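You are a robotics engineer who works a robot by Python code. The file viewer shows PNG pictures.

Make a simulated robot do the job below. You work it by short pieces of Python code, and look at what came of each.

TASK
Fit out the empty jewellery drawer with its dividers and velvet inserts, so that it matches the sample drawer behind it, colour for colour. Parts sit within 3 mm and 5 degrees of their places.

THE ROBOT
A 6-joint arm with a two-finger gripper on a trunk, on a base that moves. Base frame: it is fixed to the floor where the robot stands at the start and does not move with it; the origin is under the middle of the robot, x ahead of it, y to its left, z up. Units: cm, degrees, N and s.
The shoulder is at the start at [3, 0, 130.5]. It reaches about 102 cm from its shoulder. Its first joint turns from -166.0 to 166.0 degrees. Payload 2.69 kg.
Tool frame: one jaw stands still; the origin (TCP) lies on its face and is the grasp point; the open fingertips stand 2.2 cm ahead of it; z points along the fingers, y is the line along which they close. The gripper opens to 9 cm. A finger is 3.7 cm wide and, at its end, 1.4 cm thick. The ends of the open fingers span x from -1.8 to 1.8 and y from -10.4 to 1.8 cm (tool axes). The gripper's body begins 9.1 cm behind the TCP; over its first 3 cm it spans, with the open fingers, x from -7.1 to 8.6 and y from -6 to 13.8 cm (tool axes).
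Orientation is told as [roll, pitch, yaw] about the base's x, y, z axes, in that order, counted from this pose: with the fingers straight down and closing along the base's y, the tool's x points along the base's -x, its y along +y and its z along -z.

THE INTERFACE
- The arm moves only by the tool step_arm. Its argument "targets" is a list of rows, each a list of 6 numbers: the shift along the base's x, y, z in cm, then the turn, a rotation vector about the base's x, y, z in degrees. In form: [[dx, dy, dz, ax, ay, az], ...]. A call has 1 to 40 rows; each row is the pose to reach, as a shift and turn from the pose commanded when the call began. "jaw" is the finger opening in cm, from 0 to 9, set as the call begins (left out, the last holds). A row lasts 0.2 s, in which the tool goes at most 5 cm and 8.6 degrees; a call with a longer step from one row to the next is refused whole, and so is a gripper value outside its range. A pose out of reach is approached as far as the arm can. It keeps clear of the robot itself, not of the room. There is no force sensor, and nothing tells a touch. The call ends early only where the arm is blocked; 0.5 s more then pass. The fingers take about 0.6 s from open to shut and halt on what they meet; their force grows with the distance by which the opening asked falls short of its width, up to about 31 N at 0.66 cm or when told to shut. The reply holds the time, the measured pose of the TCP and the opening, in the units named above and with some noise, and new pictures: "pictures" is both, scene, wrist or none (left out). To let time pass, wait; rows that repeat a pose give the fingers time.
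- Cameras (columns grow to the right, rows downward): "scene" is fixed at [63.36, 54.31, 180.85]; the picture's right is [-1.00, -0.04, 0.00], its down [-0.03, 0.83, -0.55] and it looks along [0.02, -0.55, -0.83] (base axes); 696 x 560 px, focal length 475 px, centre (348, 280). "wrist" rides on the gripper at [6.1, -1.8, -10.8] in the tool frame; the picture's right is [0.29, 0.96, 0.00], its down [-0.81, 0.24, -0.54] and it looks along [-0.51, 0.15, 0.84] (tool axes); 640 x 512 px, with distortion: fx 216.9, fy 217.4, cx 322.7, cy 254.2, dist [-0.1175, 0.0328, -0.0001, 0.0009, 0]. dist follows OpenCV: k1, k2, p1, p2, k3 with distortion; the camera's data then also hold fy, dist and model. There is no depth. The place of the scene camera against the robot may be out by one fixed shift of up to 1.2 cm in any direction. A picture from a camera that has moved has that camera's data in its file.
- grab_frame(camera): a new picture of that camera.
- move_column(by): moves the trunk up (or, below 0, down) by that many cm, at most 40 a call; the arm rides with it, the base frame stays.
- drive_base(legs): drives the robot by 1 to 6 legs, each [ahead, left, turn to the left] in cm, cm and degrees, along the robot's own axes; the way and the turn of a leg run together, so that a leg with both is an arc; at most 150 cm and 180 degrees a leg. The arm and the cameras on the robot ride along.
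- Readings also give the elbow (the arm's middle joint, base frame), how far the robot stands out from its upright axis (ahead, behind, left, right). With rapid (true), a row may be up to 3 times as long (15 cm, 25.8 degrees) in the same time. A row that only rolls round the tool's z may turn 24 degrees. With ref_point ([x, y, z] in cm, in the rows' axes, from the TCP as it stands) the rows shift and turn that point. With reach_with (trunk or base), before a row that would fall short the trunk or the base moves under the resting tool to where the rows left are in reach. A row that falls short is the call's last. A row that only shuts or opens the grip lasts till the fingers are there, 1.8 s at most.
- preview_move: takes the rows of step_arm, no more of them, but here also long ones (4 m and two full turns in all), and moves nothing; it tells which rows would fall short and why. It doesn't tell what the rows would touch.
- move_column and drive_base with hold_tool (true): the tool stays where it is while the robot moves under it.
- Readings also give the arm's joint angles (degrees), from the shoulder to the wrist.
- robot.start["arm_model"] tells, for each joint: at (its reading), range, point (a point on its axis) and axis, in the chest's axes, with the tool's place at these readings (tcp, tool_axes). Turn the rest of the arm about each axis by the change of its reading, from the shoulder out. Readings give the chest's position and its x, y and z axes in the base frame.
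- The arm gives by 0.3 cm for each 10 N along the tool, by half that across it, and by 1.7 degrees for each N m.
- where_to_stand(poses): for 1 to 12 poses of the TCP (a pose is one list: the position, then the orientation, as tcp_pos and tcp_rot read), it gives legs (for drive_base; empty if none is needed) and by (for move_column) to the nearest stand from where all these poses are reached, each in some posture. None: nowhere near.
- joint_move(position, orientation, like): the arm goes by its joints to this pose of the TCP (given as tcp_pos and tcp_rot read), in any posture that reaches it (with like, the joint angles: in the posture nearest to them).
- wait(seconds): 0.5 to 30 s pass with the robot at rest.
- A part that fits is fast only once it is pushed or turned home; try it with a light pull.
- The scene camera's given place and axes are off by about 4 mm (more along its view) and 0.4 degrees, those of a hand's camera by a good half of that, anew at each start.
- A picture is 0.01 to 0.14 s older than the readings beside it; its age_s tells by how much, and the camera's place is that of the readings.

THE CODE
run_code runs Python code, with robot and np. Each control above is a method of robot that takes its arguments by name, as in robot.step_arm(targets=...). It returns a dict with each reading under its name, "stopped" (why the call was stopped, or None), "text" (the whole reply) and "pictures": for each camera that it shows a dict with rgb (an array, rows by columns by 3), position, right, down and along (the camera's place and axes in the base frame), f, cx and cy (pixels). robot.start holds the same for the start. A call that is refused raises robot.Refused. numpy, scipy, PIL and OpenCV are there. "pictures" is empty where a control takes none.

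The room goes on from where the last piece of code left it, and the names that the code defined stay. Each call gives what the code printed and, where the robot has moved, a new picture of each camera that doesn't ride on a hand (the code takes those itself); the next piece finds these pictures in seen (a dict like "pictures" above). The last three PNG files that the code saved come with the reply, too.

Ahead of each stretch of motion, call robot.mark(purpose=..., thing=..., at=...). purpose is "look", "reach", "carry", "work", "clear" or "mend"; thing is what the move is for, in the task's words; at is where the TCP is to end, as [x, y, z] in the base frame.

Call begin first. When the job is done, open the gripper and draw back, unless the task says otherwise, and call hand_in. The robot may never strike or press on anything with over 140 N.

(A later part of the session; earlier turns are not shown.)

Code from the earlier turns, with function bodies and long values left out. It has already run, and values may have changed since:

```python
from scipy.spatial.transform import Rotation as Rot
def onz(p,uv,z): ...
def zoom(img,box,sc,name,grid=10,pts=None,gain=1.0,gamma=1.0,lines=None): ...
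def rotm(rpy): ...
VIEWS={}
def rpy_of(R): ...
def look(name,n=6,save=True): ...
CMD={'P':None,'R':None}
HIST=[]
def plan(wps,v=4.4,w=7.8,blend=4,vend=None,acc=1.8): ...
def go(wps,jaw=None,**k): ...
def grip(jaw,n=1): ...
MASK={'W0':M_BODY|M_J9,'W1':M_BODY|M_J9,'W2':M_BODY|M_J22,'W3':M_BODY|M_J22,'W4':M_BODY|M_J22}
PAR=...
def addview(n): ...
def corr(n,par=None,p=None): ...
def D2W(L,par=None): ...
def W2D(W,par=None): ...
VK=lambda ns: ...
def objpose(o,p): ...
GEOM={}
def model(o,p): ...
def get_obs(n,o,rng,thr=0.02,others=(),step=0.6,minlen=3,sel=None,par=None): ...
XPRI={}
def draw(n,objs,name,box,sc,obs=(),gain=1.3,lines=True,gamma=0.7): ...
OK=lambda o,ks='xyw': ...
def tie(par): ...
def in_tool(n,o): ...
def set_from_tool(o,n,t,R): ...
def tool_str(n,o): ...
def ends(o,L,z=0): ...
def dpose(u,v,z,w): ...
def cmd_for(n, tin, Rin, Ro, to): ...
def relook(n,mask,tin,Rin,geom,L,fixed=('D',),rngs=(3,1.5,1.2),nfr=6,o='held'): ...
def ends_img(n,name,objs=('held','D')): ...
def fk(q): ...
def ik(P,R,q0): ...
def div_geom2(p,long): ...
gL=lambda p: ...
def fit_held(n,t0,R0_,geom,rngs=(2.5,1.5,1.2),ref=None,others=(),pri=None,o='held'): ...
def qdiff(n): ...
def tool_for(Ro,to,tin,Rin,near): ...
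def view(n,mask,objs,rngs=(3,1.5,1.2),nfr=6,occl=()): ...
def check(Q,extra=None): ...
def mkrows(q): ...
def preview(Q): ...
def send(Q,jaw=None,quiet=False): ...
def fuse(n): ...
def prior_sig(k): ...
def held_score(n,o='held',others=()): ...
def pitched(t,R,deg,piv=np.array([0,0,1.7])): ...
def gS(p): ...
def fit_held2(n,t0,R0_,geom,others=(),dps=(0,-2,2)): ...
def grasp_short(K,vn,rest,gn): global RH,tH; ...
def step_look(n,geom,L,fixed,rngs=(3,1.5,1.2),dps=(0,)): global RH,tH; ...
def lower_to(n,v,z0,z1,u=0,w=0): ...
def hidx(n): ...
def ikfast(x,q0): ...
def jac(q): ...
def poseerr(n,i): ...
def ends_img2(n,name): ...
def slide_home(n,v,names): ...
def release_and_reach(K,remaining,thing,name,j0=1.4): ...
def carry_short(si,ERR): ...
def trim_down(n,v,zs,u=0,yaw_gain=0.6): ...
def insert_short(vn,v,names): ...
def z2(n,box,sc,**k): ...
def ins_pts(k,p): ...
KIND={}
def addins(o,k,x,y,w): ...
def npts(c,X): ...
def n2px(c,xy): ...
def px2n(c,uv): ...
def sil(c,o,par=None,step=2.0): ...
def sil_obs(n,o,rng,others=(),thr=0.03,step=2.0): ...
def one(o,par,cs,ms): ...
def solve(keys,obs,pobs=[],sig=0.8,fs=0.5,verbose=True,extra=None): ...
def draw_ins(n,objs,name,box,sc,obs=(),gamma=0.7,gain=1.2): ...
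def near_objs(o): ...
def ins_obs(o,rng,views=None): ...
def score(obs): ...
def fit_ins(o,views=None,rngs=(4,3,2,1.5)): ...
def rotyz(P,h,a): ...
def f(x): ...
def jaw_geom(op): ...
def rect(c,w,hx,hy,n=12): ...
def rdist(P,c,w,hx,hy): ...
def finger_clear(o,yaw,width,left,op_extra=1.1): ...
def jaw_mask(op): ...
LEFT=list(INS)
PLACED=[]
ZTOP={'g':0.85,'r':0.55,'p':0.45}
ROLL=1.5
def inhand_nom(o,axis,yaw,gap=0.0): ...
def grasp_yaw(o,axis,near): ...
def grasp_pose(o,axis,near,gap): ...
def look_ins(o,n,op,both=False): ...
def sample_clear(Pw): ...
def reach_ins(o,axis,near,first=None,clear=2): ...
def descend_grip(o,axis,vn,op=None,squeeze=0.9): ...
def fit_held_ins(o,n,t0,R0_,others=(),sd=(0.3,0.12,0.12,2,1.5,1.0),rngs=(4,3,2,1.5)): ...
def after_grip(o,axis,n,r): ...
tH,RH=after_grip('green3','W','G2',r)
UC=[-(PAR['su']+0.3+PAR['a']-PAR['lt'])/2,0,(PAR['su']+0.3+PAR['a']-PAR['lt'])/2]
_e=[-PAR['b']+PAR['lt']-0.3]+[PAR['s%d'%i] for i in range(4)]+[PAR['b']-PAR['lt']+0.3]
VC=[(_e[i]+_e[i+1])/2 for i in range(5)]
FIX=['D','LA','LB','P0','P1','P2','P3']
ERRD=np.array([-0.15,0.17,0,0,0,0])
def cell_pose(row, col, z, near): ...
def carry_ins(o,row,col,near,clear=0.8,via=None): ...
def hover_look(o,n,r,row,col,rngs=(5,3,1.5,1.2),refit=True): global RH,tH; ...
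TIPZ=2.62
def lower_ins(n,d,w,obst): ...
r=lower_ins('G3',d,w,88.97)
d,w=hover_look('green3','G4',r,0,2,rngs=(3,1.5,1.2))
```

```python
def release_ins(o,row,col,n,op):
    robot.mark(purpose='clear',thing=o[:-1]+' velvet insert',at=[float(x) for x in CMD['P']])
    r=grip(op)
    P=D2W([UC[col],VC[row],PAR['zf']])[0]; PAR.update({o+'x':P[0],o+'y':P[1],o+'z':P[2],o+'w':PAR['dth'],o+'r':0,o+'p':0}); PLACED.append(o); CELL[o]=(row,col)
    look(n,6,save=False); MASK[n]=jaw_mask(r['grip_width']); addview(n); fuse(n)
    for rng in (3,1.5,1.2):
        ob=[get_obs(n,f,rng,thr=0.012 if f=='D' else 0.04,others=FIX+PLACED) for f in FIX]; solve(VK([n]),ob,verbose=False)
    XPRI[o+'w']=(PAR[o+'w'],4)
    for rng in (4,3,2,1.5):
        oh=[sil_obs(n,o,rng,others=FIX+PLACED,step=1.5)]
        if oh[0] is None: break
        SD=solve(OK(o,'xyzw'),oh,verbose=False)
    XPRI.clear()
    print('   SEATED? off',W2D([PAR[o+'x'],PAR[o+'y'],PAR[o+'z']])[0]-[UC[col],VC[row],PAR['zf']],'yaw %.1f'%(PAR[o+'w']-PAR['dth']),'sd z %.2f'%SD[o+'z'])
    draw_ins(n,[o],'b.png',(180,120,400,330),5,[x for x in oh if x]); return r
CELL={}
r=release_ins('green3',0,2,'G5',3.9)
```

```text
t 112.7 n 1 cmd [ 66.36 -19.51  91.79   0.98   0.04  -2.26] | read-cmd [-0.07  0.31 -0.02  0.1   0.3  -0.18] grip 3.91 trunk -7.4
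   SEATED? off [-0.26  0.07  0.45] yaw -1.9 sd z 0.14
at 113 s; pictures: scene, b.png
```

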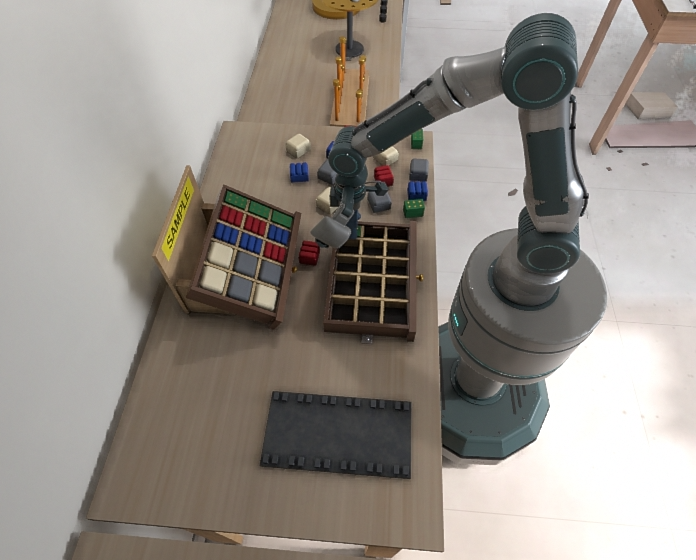

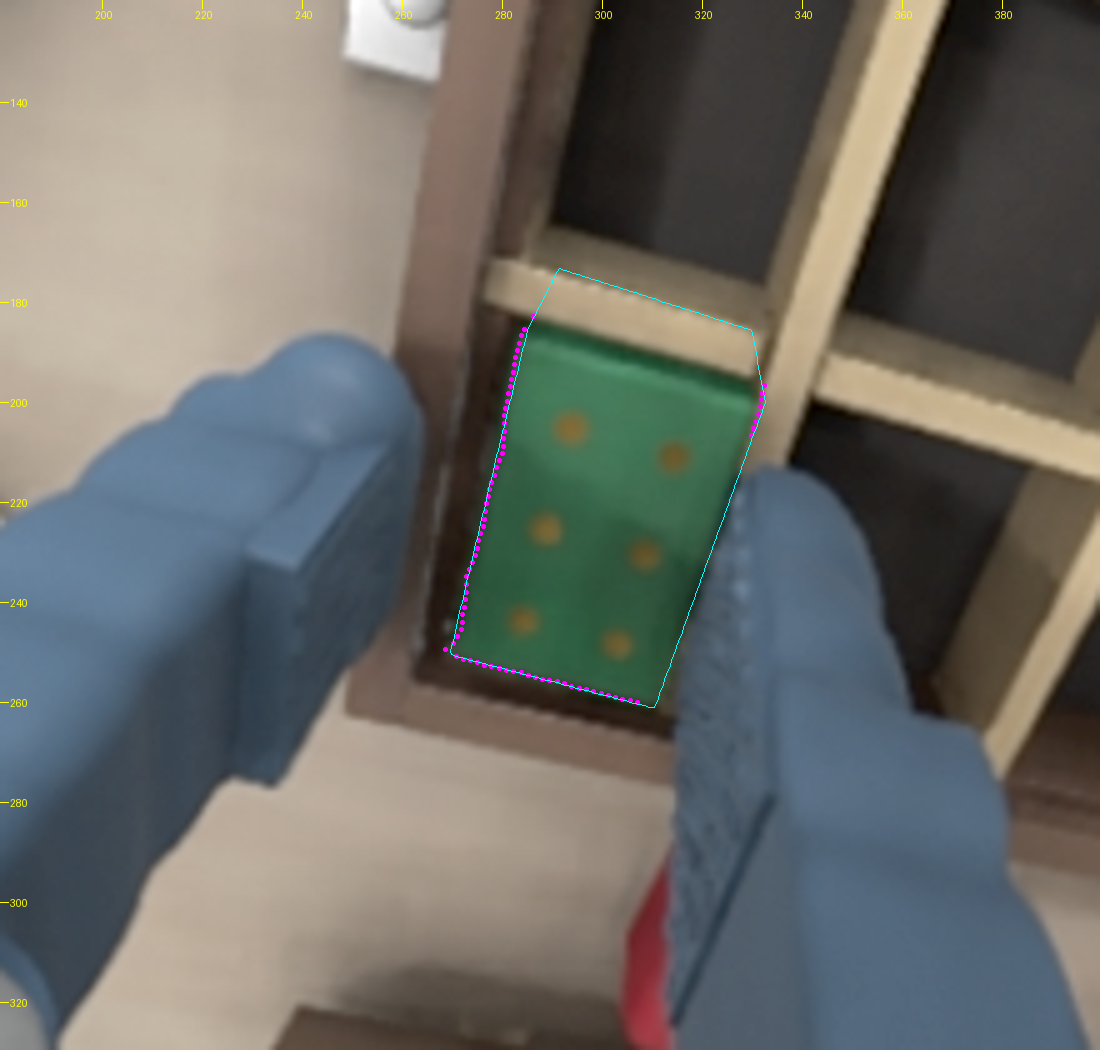

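```python
def dots(n,guess,r=5):
    im=VIEWS[n]['rgb'].astype(float); f=im[...,0]/(im[...,1]+5); out=[]
    for u,v in guess:
        for it in range(3):
            ui,vi=int(round(u)),int(round(v)); w=f[vi-r:vi+r+1,ui-r:ui+r+1]; w=np.maximum(w-np.percentile(w,30)-0.35*(w.max()-np.percentile(w,30)),0)
            Y,X=np.mgrid[vi-r:vi+r+1,ui-r:ui+r+1]; u,v=(w*X).sum()/w.sum(),(w*Y).sum()/w.sum()
        out.append((u,v))
    return np.array(out)
d1=dots('G1',[(291.5,191.5),(310,196),(287,210),(305,214.5),(283,227),(300,231)]); d5=dots('G5',[(293.5,205),(314.3,211),(288.7,225),(308.5,230.5),(284,243.5),(303,248.3)])
P1=onz(corr('G1'),d1,PAR['zt']+3.6); rad=lambda P:np.sqrt(((P-P.mean(0))**2).sum(1).mean())
print(rad(P1),P1-P1.mean(0))
for z in(88.6,88.97,89.4): P5=onz(corr('G5'),d5,z); print(z,rad(P5),W2D(P5.mean(0))[0]-[UC[2],VC[0],0])
```

```text
1.4283296703561241 [[-1.57 -0.58 -0.  ]
 [-1.45  0.83 -0.  ]
 [-0.06 -0.71 -0.  ]
 [ 0.06  0.72 -0.  ]
 [ 1.45 -0.85 -0.  ]
 [ 1.57  0.59 -0.  ]]
88.6 1.4515890322992102 [ 0.2  0.1 88.6]
88.97 1.413234765048494 [ 0.02  0.09 88.97]
89.4 1.368660886892263 [-0.19  0.07 89.4 ]
at 113 s; pictures: none, as the robot has not moved
```

```python
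ROLL=0.6; ERR0=np.array([-0.08,0.18,0.05,0,0.1,0])
PAR['green3z']=PAR['zf']; PAR['green3x'],PAR['green3y']=D2W([UC[2]+0.05,VC[0]+0.08,0])[0,:2]
Q,op=reach_ins('red3','L',0,clear=0.7); print(check(Q))
r=send(Q,jaw=op)
ob=look_ins('red3','R1',r['grip_width'])
```

```text
0.8307012816947954
t 114.4 n 6 cmd [ 76.36 -12.72  92.9    0.6   -0.1   -3.68] | read-cmd [-0.09  0.42 -0.02 -0.11  0.26  0.33] grip 5.86 trunk -7.4
red3 was [ 76.1  -15.34  86.32] [(101, [76.17, -15.38, 80.74]), (95, [76.18, -15.36, 82.3]), (84, [76.16, -15.37, 81.67])] of 157
at 114 s; pictures: scene, a.png
```

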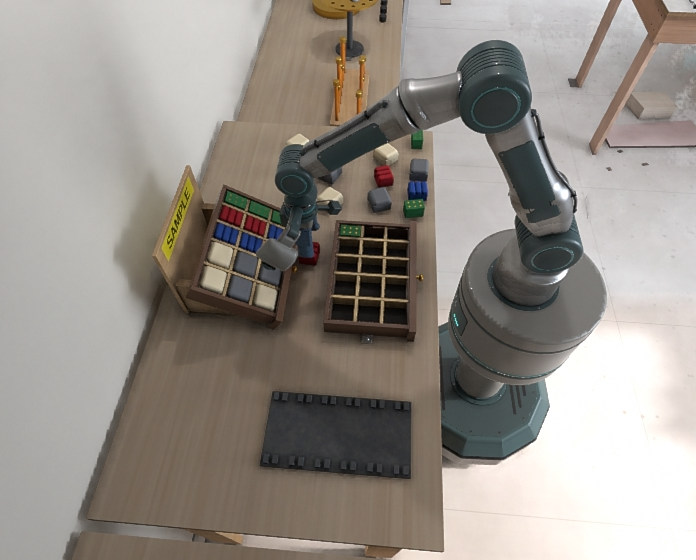

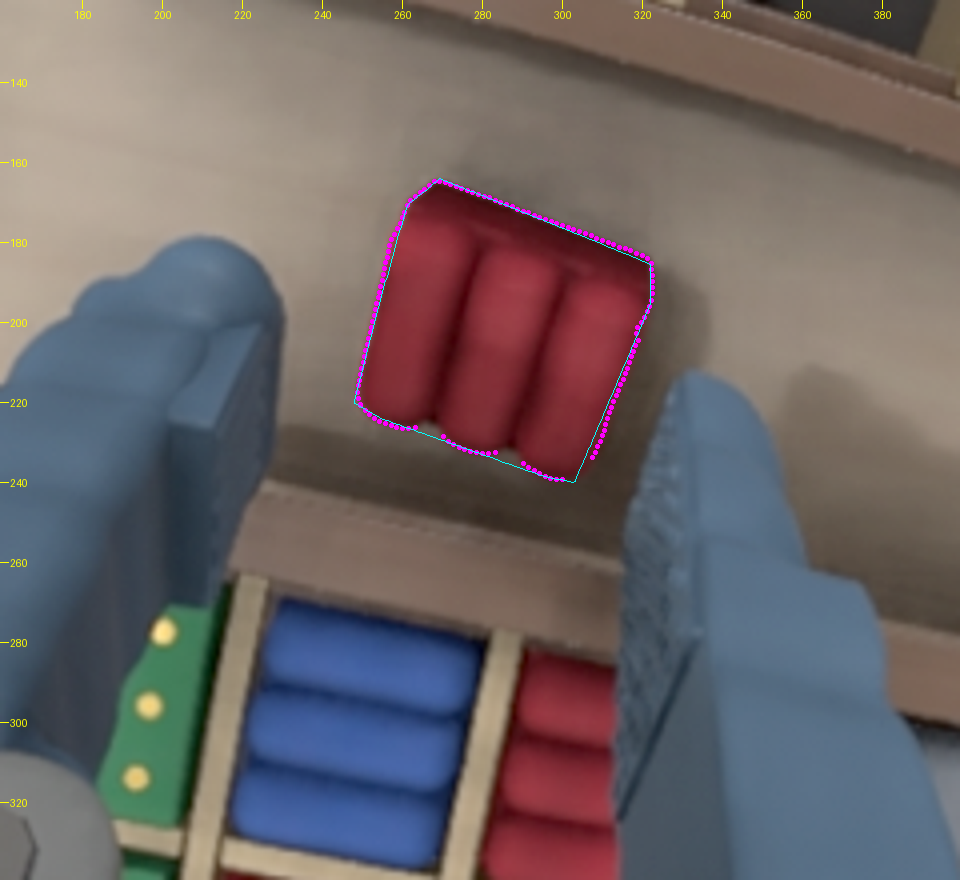

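```python
PAR['red3w']=81.5
r=descend_grip('red3','L','R1')
tH,RH=after_grip('red3','L','R2',r)
```

```text
t 115.4 n 3 cmd [ 76.57 -13.2   88.73   0.6    0.    -8.83] | read-cmd [-0.21  0.25  0.17 -0.11  0.34 -0.04] grip 5.86 trunk -7.4
t 115.9 n 1 cmd [ 76.57 -13.2   88.73   0.6    0.    -8.83] | read-cmd [-0.29  0.23  0.19 -0.02  0.06 -0.07] grip 4.88 trunk -7.4
R2 held: t [-0.22 -2.54  4.35] dt [-0.22 -0.04 -0.07] drot [ 0.52 -0.54  0.34] score 66/109 sd [0.03 0.04 0.08 0.81 1.25 1.04]
at 116 s; pictures: scene, b.png
```

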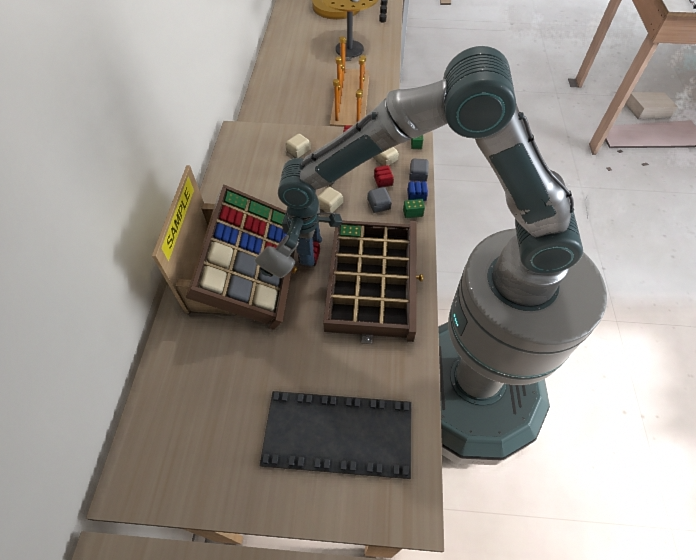

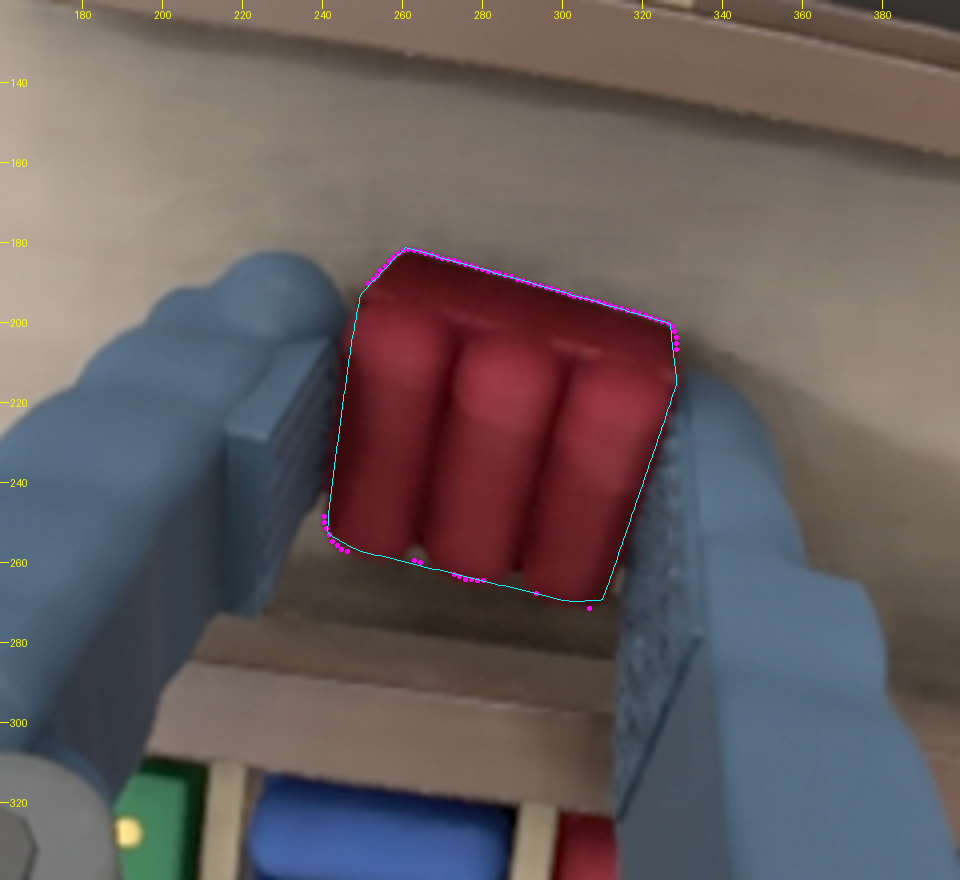

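```python
PAR.update(rL=4.89,rW=4.28,gW=3.1,gL=4.89,pL=4.89)
r=carry_ins('red3',1,1,-92,clear=0.4)
d,w=hover_look('red3','R3',r,1,1)
```

```text
Traceback (most recent call last):
  File "code78", line 3, in <module>
    r=carry_ins('red3',1,1,-92,clear=0.4)
  File "code72", line 18, in carry_ins
    held=ins_pts(KIND[o],PAR)[:8]@RH.T+tH; assert check(Q,held)>clear and 'every' in pv,(pv,check(Q,held))
                                                  ^^^^^^^^^^^^^^^^^^^^^^^^^^^^^^^^^^^^^
AssertionError: ('every row is in reach', np.float64(0.22359407489746275))
at 116 s; pictures: scene
```

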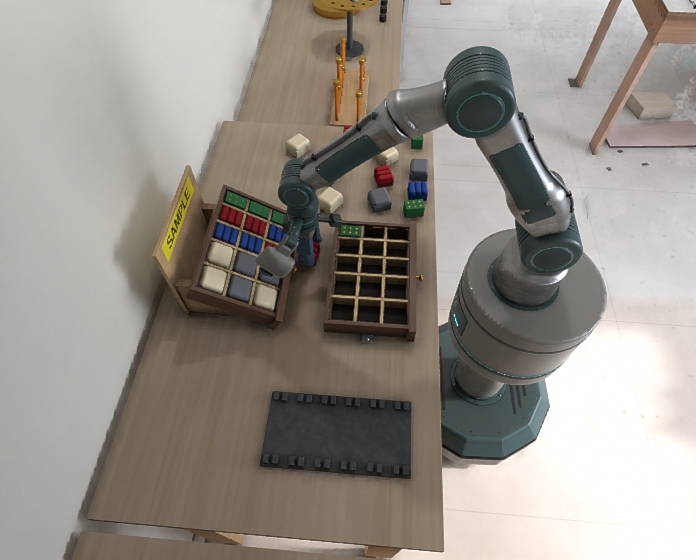

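```python
def carry_ins(o,row,col,near,clear=0.8,via=None,slant=(0,0)):
    zh=89.85 if col==0 else 89.45
    h,_,_=cell_pose(row,col,zh,near); h=h-ERRD
    q=np.r_[CMD['P'],CMD['rpy']]; a=q.copy(); a[2]=96.0; a[:2]+=slant; b=h.copy(); b[2]=95.8; d=(a-b)[:2]; b[:2]+=d/np.linalg.norm(d)*0.8
    Q=plan([a]+([] if via is None else [via])+[b,h],blend=[2.4]+([] if via is None else [5])+[1.5]); pv=preview(Q)
    held=ins_pts(KIND[o],PAR)[:8]@RH.T+tH; assert check(Q,held)>clear and 'every' in pv,(pv,check(Q,held))
    robot.mark(purpose='carry',thing=o[:-1]+' velvet insert',at=[float(h[0]),float(h[1]),float(h[2]-2.2)])
    LEFT.remove(o); return send(Q)
r=carry_ins('red3',1,1,-92,clear=0.4,slant=(-1.6,0))
d,w=hover_look('red3','R3',r,1,1)
```

```text
t 119.3 n 15 cmd [ 63.13 -16.09  93.85   1.12   0.54 -91.57] | read-cmd [-0.31  0.2   0.04 -0.15  0.14  0.04] grip 4.88 trunk -7.4
R3 view n 552 med 0.20 shift [ 0.06 -0.12 -0.05  0.01  0.07 -0.  ] err [-0.25  0.08 -0.01 -0.14  0.03  0.04]
R3 held: t [-0.21 -2.49  4.27] dt [ 0.02  0.05 -0.08] drot [-0.6   0.58  0.32] score 81/109 sd [0.04 0.04 0.07 0.5  1.14 0.87]
   OFF u,v,z [-0.07 -0.07 89.53] yaw -0.28 tilt [-0.48 -0.61]
at 119 s; pictures: scene, a.png
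```

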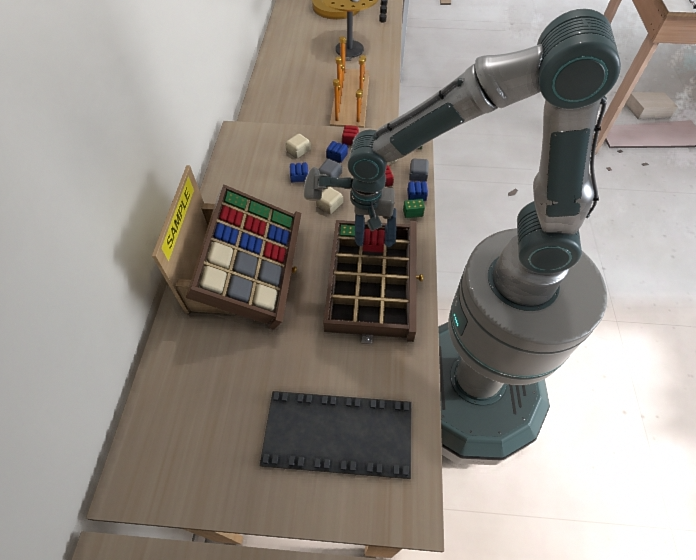

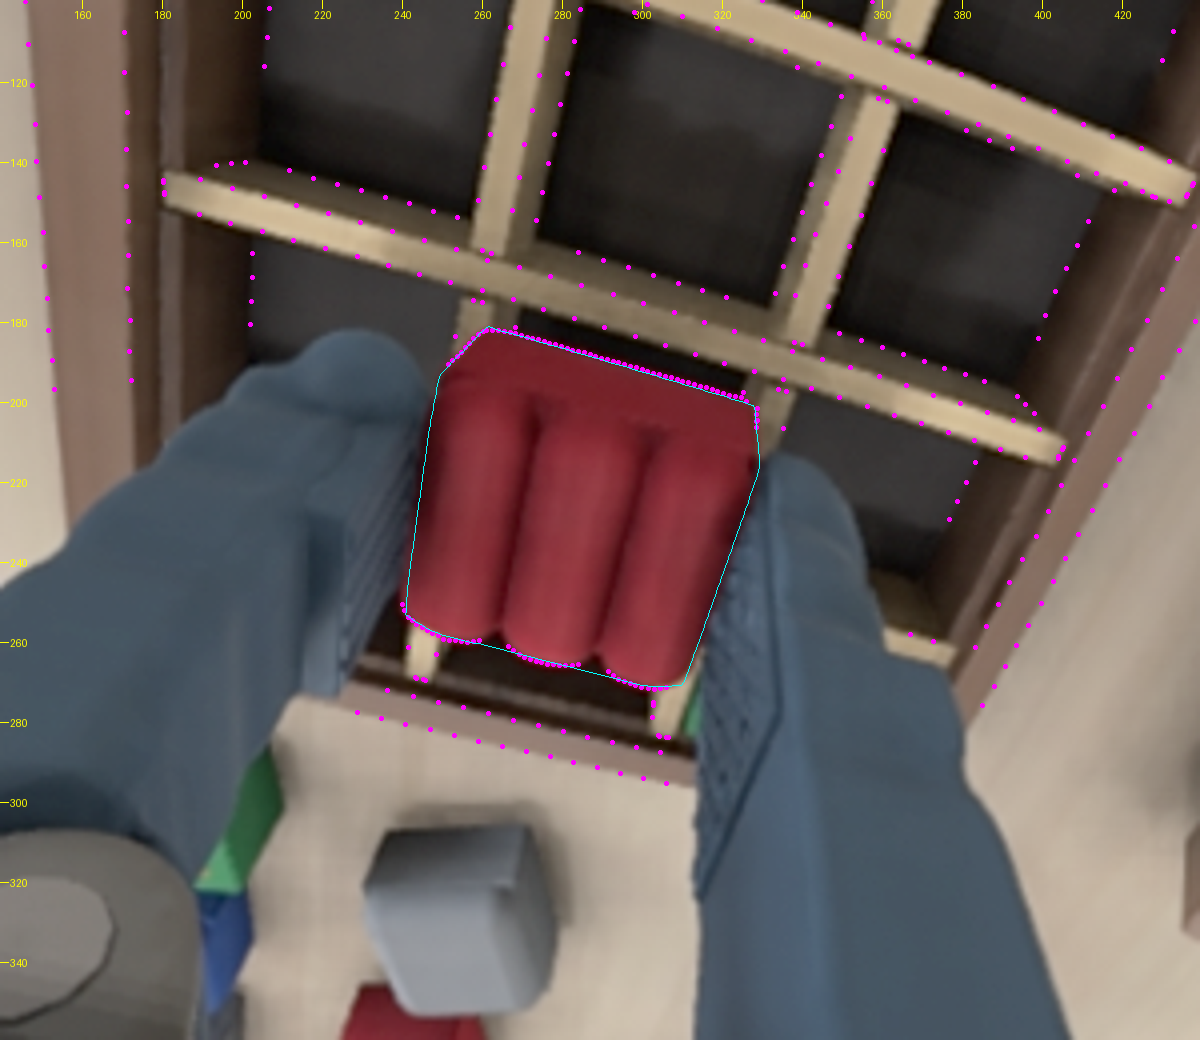

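```python
def set_in(o,row,col,vn,d,w,obst,tag):
    t0=tH.copy(); r=lower_ins(vn,d,w,obst); zt_=CMD['P'][2]
    d2,w2=hover_look(o,tag+'a',r,row,col,rngs=(3,1.5,1.2))
    ez=corr(tag+'a')['toolP'][2]-zt_
    ok=ez<0.25 and d2[2]<88.0 and abs(tH[2]-t0[2])<0.25 and np.abs(d2[:2]).max()<0.3
    if not ok: print('NOT ENTERED?',ez,d2); return False
    release_ins(o,row,col,tag+'b',r['grip_width']+0.75); 
    PAR[o+'z']=PAR['zf']; PAR[o+'x'],PAR[o+'y']=D2W([UC[col],VC[row],0])[0,:2]; PAR[o+'w']=PAR['dth']
    return True
ok=set_in('red3',1,1,'R3',d,w,88.4,'R4')
```

```text
t 120.5 n 4 cmd [ 63.2  -16.01  91.26   1.12   0.54 -91.57] | read-cmd [-0.11  0.21 -0.07 -0.26  0.18  0.27] grip 4.88 trunk -7.4
R4a view n 513 med 0.15 shift [-0.01 -0.05 -0.    0.07  0.08 -0.11] err [-0.12  0.16 -0.08 -0.19  0.16  0.16]
R4a held: t [-0.22 -2.54  4.23] dt [-0.01 -0.05 -0.03] drot [ 0.41 -0.11 -0.08] score 32/54 sd [0.05 0.08 0.08 0.62 1.41 1.13]
   OFF u,v,z [ 0.08  0.07 86.9 ] yaw -0.07 tilt [-0.02 -0.63]
t 121.3 n 1 cmd [ 63.2  -16.01  91.26   1.12   0.54 -91.57] | read-cmd [-0.12  0.19 -0.06 -0.28  0.18  0.28] grip 5.59 trunk -7.4
   SEATED? off [-0.02  0.43  0.8 ] yaw 0.1 sd z 0.14
at 121 s; pictures: scene, a.png, b.png
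```

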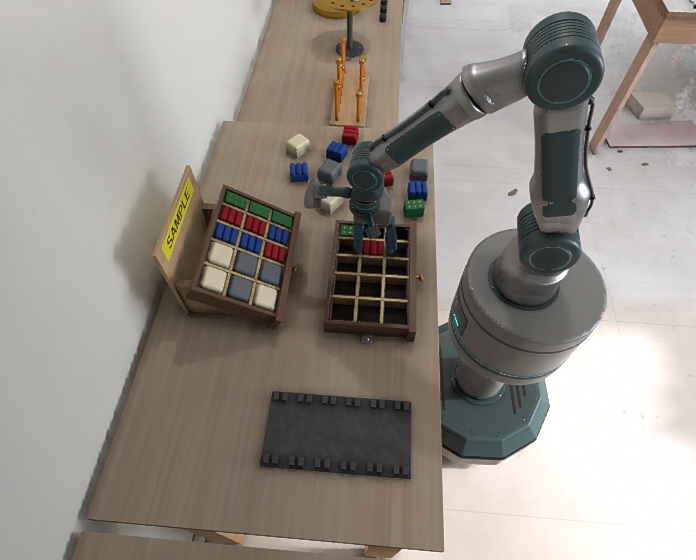

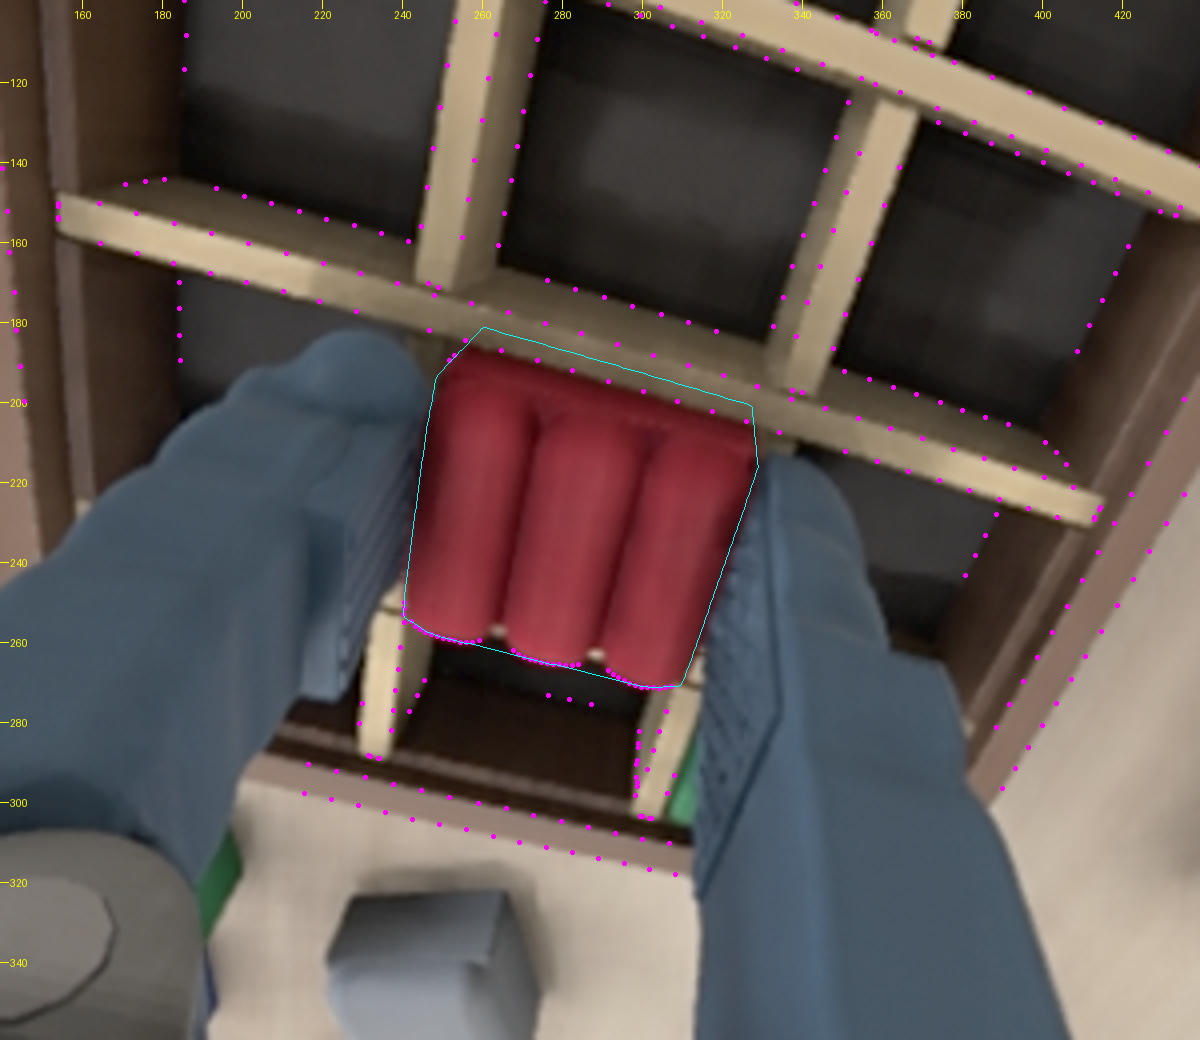

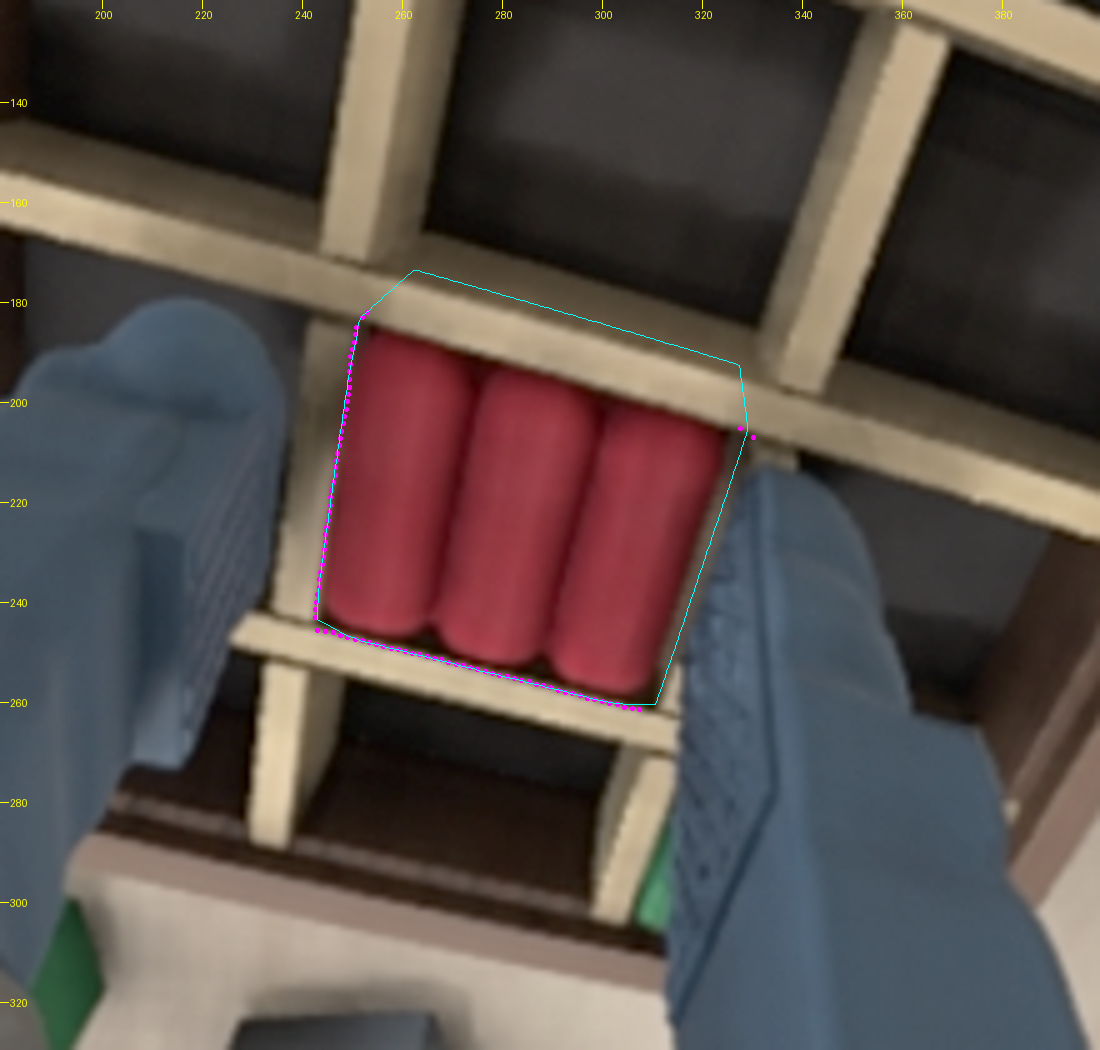

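```python
def release_ins(o,row,col,n,op):
    robot.mark(purpose='clear',thing=o[:-1]+' velvet insert',at=[float(x) for x in CMD['P']])
    r=grip(op)
    P=D2W([UC[col],VC[row],PAR['zf']])[0]; PAR.update({o+'x':P[0],o+'y':P[1],o+'z':P[2],o+'w':PAR['dth'],o+'r':0,o+'p':0}); PLACED.append(o); CELL[o]=(row,col)
    look(n,6,save=False); MASK[n]=jaw_mask(r['grip_width']); addview(n); fuse(n)
    for rng in (3,1.5,1.2):
        ob=[get_obs(n,f,rng,thr=0.012 if f=='D' else 0.04,others=FIX+PLACED) for f in FIX]; solve(VK([n]),ob,verbose=False)
    draw_ins(n,[o],'b.png',(180,120,400,330),4); return r
draw_ins('R4b',['red3'],'b.png',(180,120,400,330),4)
Q,op=reach_ins('cream3','W',-40)
r=send(Q,jaw=op)
ob=look_ins('cream3','C1',r['grip_width'],both=True)
```

```text
t 123.9 n 10 cmd [ 74.29 -30.91  92.9    0.6   -0.1  -35.22] | read-cmd [-0.03  0.11 -0.22 -0.13  0.04  0.24] grip 6.6 trunk -7.4
cream3 was [ 72.41 -33.28 144.78] [(151, [72.39, -33.23, 144.12]), (146, [72.39, -33.23, 144.76]), (130, [72.38, -33.22, 144.3]), (76, [72.42, -33.66, 233.43]), (75, [72.85, -33.93, 235.4]), (29, [72.88, -33.77, 220.93])] of 179
at 124 s; pictures: scene, b.png, a.png
```

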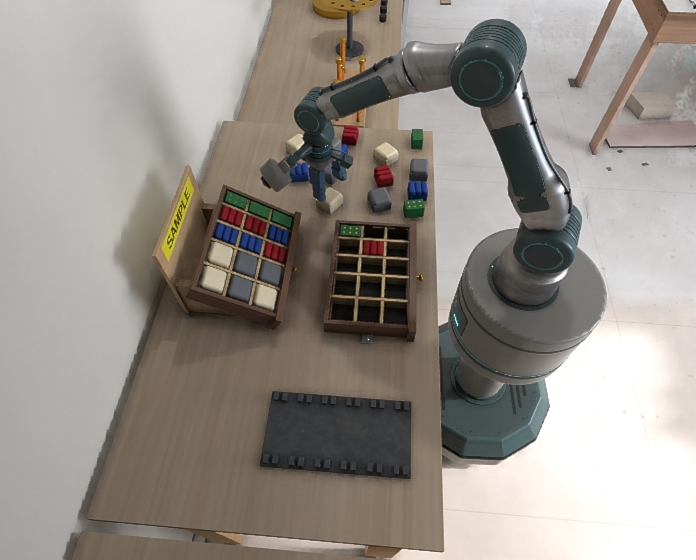

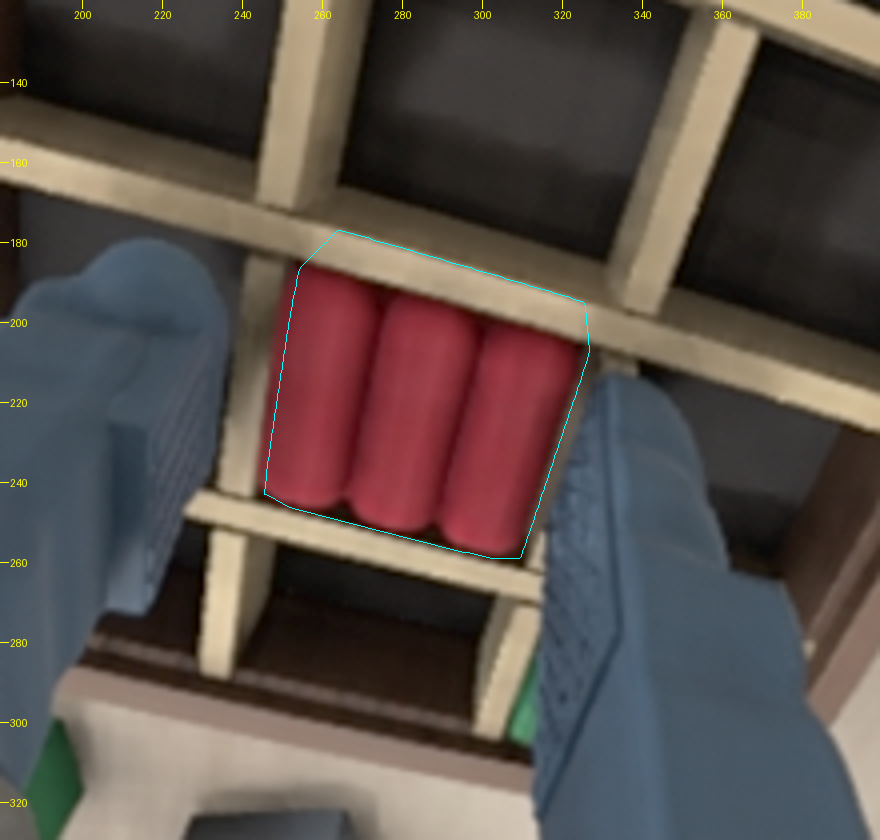

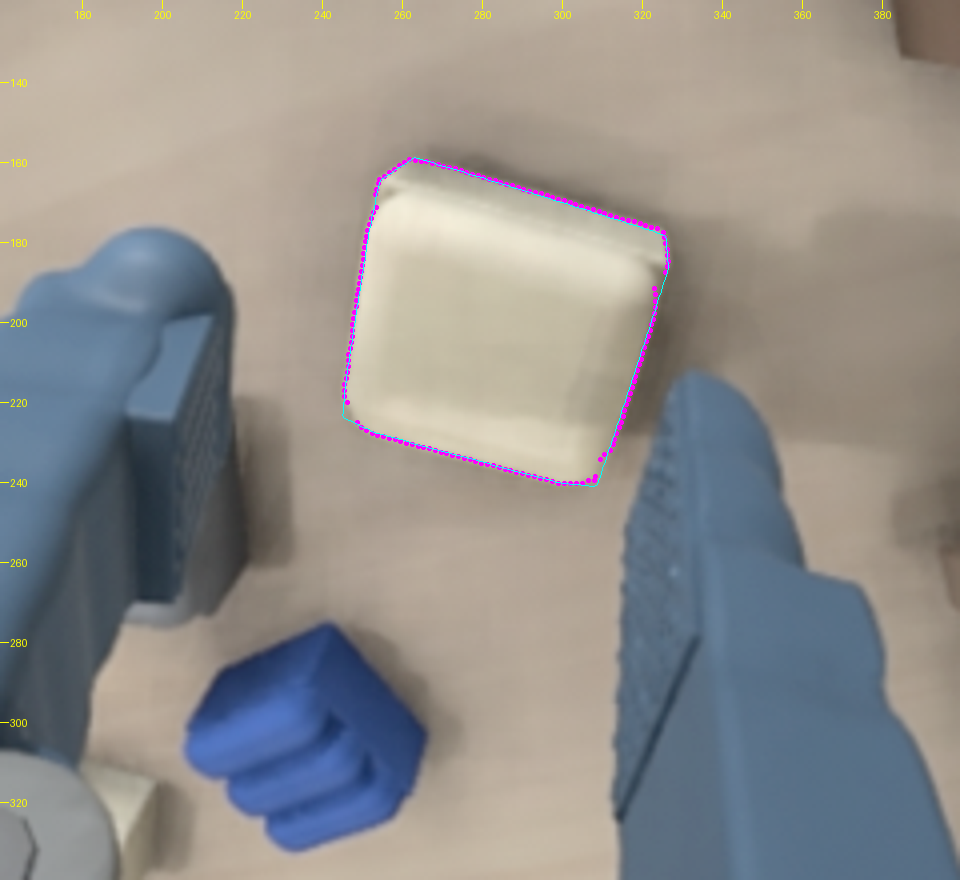

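```python
ZTOP.update(p=0.3,r=0.45); PAR['pHb']=2.4
r=descend_grip('cream3','W','C1')
tH,RH=after_grip('cream3','W','C2',r)
assert abs(r['grip_width']-5.5)<0.2
r=carry_ins('cream3',3,2,-2)
d,w=hover_look('cream3','C3',r,3,2)
```

```text
t 124.9 n 3 cmd [ 74.11 -30.98  88.73   0.6    0.   -36.12] | read-cmd [-0.13  0.2  -0.12 -0.12  0.06  0.11] grip 6.6 trunk -7.4
t 125.4 n 1 cmd [ 74.11 -30.98  88.73   0.6    0.   -36.12] | read-cmd [-0.15  0.2  -0.16 -0.12  0.15  0.11] grip 5.51 trunk -7.4
C2 held: t [-0.02 -2.81  4.  ] dt [-0.02  0.01 -0.04] drot [-0.32  0.29 -0.15] score 119/133 sd [0.04 0.03 0.05 0.77 1.03 1.24]
t 128.6 n 11 cmd [66.97 -2.46 93.46  0.28 -0.29 -2.07] | read-cmd [-0.03  0.13 -0.02  0.08  0.08  0.05] grip 5.49 trunk -7.4
C3 view n 585 med 0.19 shift [-0.03 -0.03 -0.02  0.1   0.   -0.  ] err [-0.06  0.1  -0.04  0.24 -0.02  0.05]
C3 held: t [ 0.02 -2.8   4.02] dt [0.04 0.02 0.02] drot [-0.08  0.1   0.03] score 17/133 sd [0.05 0.04 0.1  0.69 1.38 1.45]
   OFF u,v,z [ 0.06 -0.03 89.38] yaw 0.03 tilt [ 0.07 -0.32]
at 129 s; pictures: scene, b.png, a.png
```

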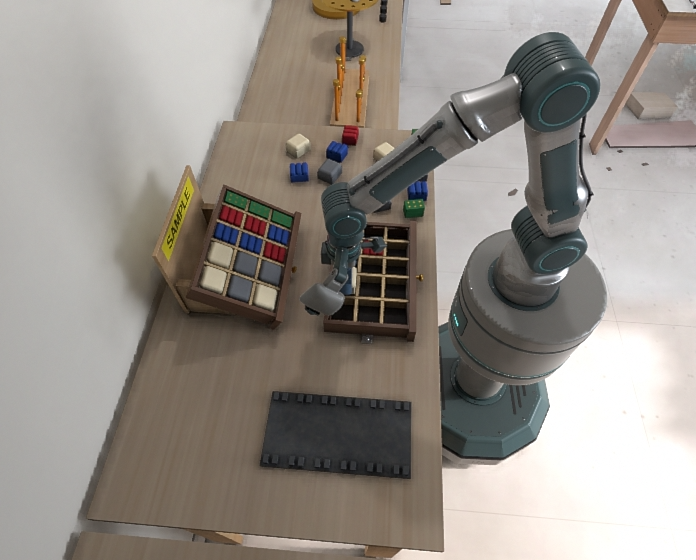

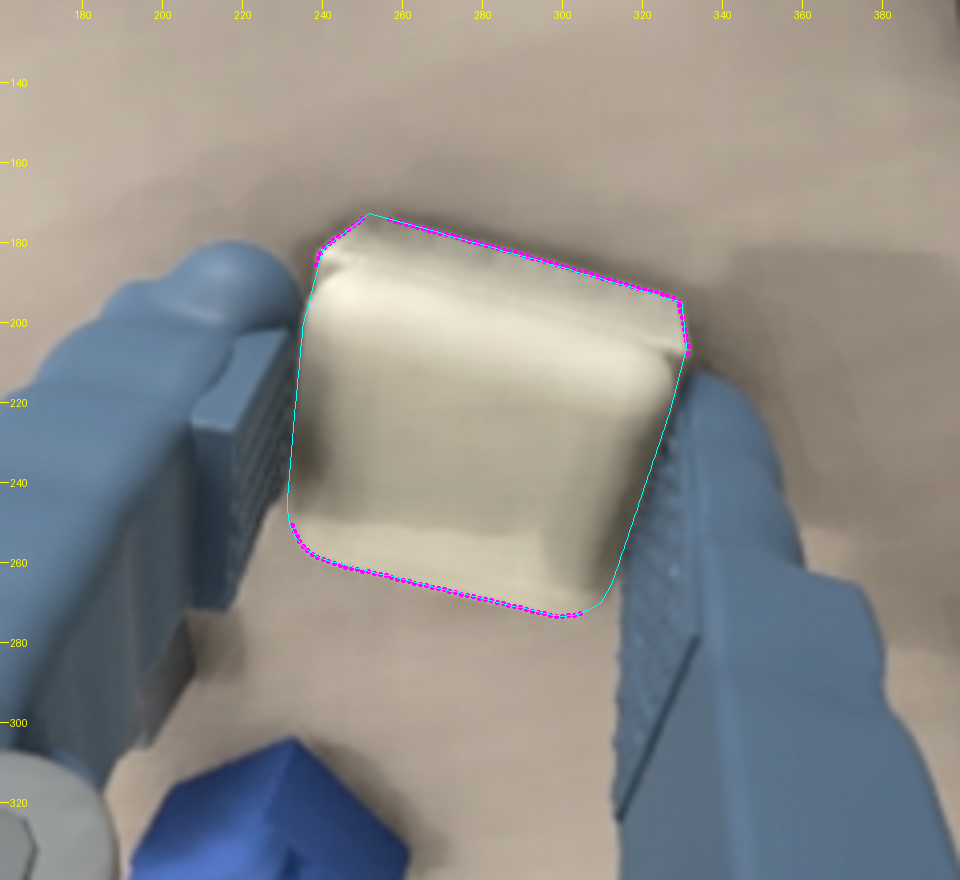

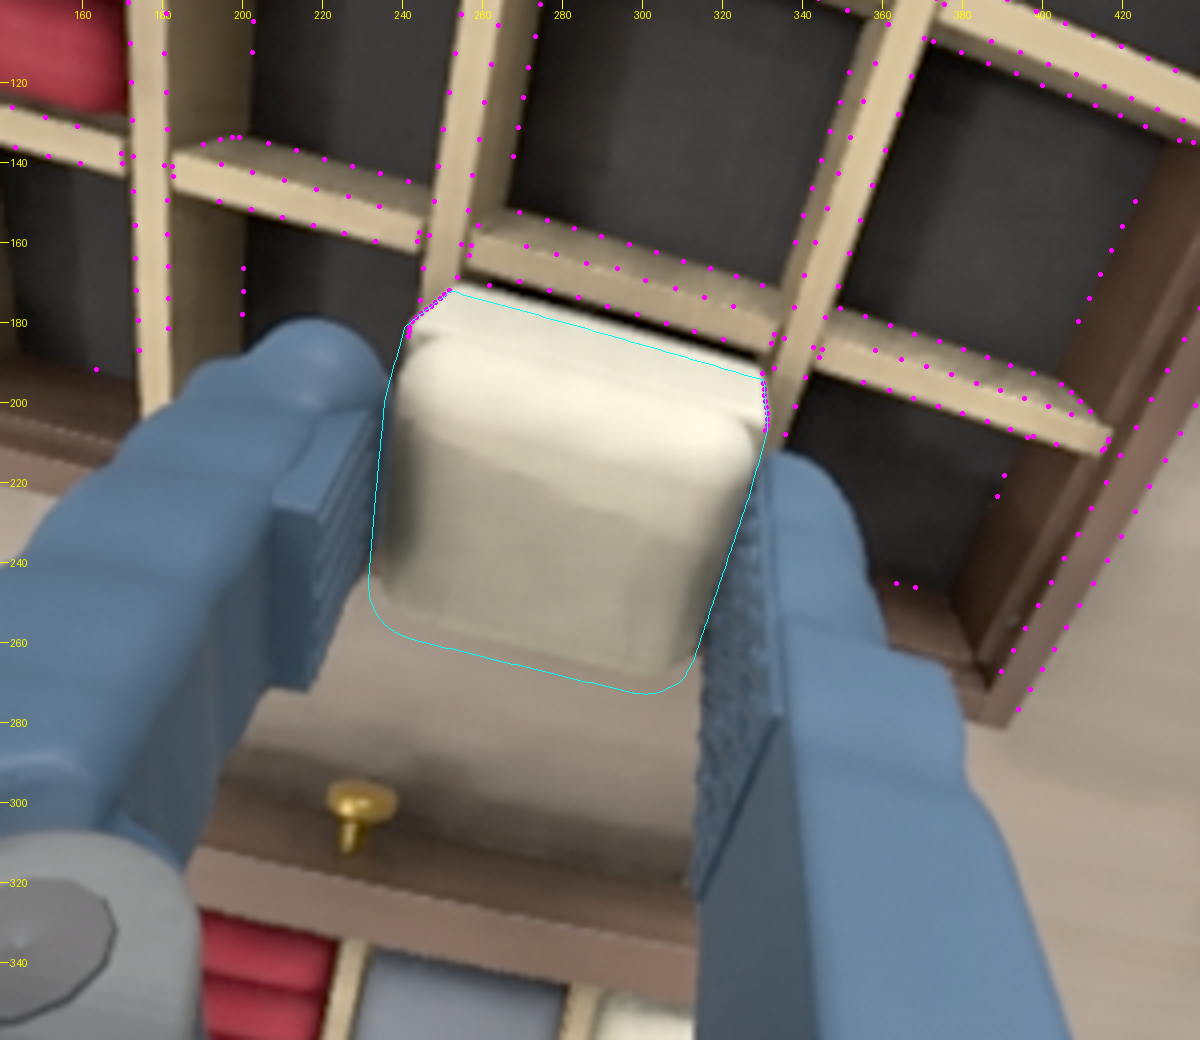

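```python
t_,R_,oh=fit_held_ins('cream3','C3',tH+[0,0,0.5],RH,others=FIX+PLACED,sd=(0.2,0.08,0.5,2,2,0.7),rngs=(5,4,3,2,1.5))
R,t=objpose('hi',PAR); print(W2D(t)[0]-[UC[2],VC[3],0],(PAR['hiw']-PAR['dth']+90)%180-90,np.degrees(R[:2,2]))
draw_ins('C3',['hi'],'a.png',(200,140,380,310),6,oh)
```

```text
C3 held: t [ 0.07 -2.8   4.52] dt [ 0.05 -0.01  0.  ] drot [ 0.2   1.03 -0.12] score 107/134 sd [0.04 0.05 0.05 0.54 1.12 1.35]
[ 0.01 -0.03 88.88] 0.15674761026048145 [ 1.11 -0.16]
at 129 s; pictures: a.png
```

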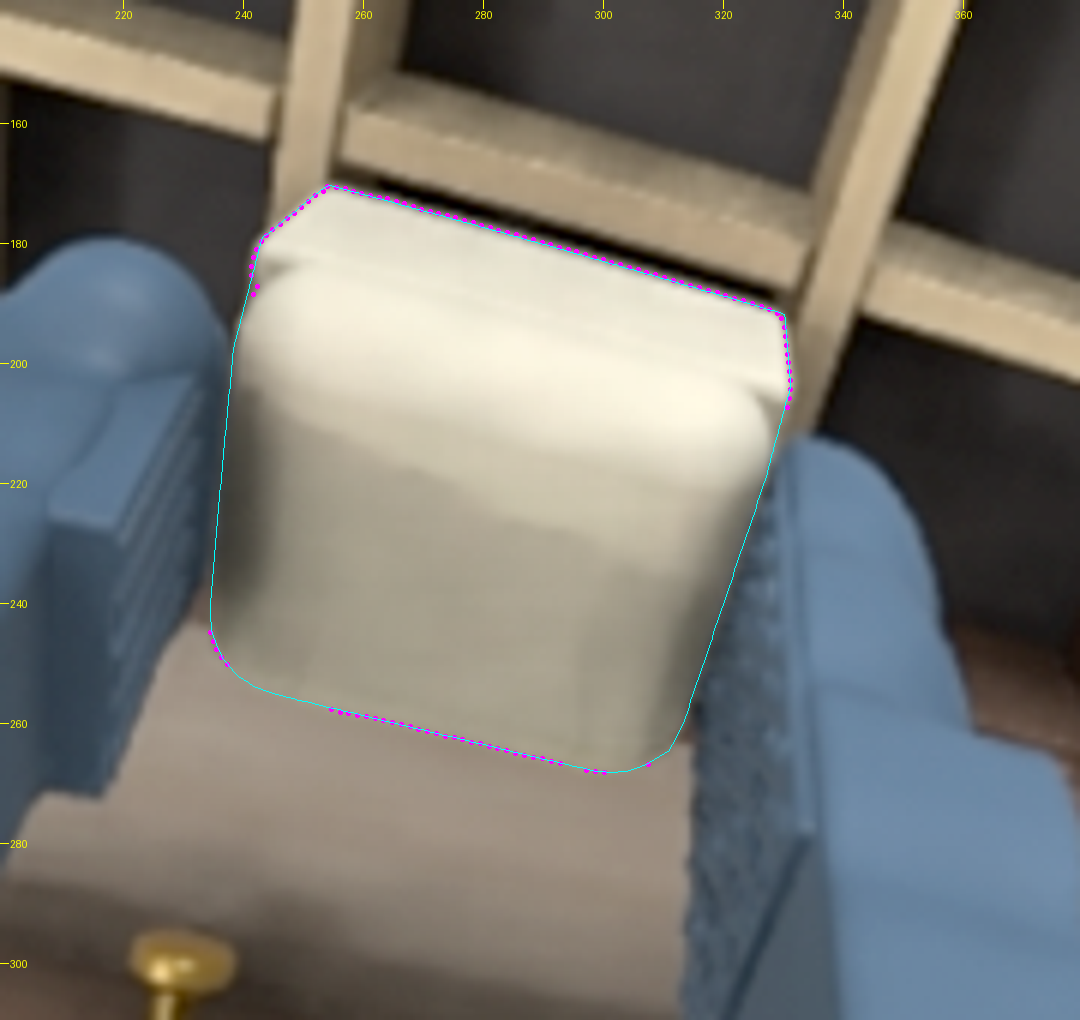

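```python
tH,RH=t_,R_; d=W2D(t)[0]-[UC[2],VC[3],0]; w=0.0
def lower_ins(n,d,w,obst):
    C=corr(n); q=np.r_[CMD['P'],CMD['rpy']]; dd=D2W([0,0,0])[0]-D2W([d[0],d[1],0])[0]
    q[:2]+=dd[:2]; q[5]-=w*(abs(w)>0.7)
    low=min((C['toolP']+C['toolR']@np.array(p))[2] for p in([0,0.6,TIPZ],[0,-HIST[-1]['grip']-1.1,TIPZ]))
    dz=low-(obst+0.12); zb=d[2]; s1=max(0.25,zb-88.6)
    steps=([np.clip(zb-89.1,0.05,0.35)] if np.abs(d[:2]).max()>0.07 else [])+[s1,(s1+dz)/2+0.1,dz]
    return send(np.array([q-[0,0,s,0,0,0] for s in steps]))
r=lower_ins('C3',d,w,88.4)
tb=tH.copy(); d2,w2=hover_look('cream3','C4a',r,3,2,rngs=(3,1.5,1.2),refit=False)
dd=np.stack([VIEWS['C3']['rgb'][...,0],VIEWS['C4a']['rgb'][...,0],VIEWS['C4a']['rgb'][...,0]],-1); zoom(dd,(200,140,380,310),5,'b.png')
```

```text
t 129.6 n 3 cmd [66.97 -2.43 91.24  0.28 -0.29 -2.07] | read-cmd [-0.03  0.25  0.01  0.01  0.08  0.11] grip 5.49 trunk -7.4
C4a view n 531 med 0.21 shift [ 0.01 -0.12  0.03  0.1   0.07 -0.07] err [-0.02  0.13  0.04  0.21  0.05  0.03]
   OFF u,v,z [ 0.03  0.03 86.74] yaw 0.14 tilt [ 1.18 -0.13]
at 130 s; pictures: scene, a.png, b.png
```

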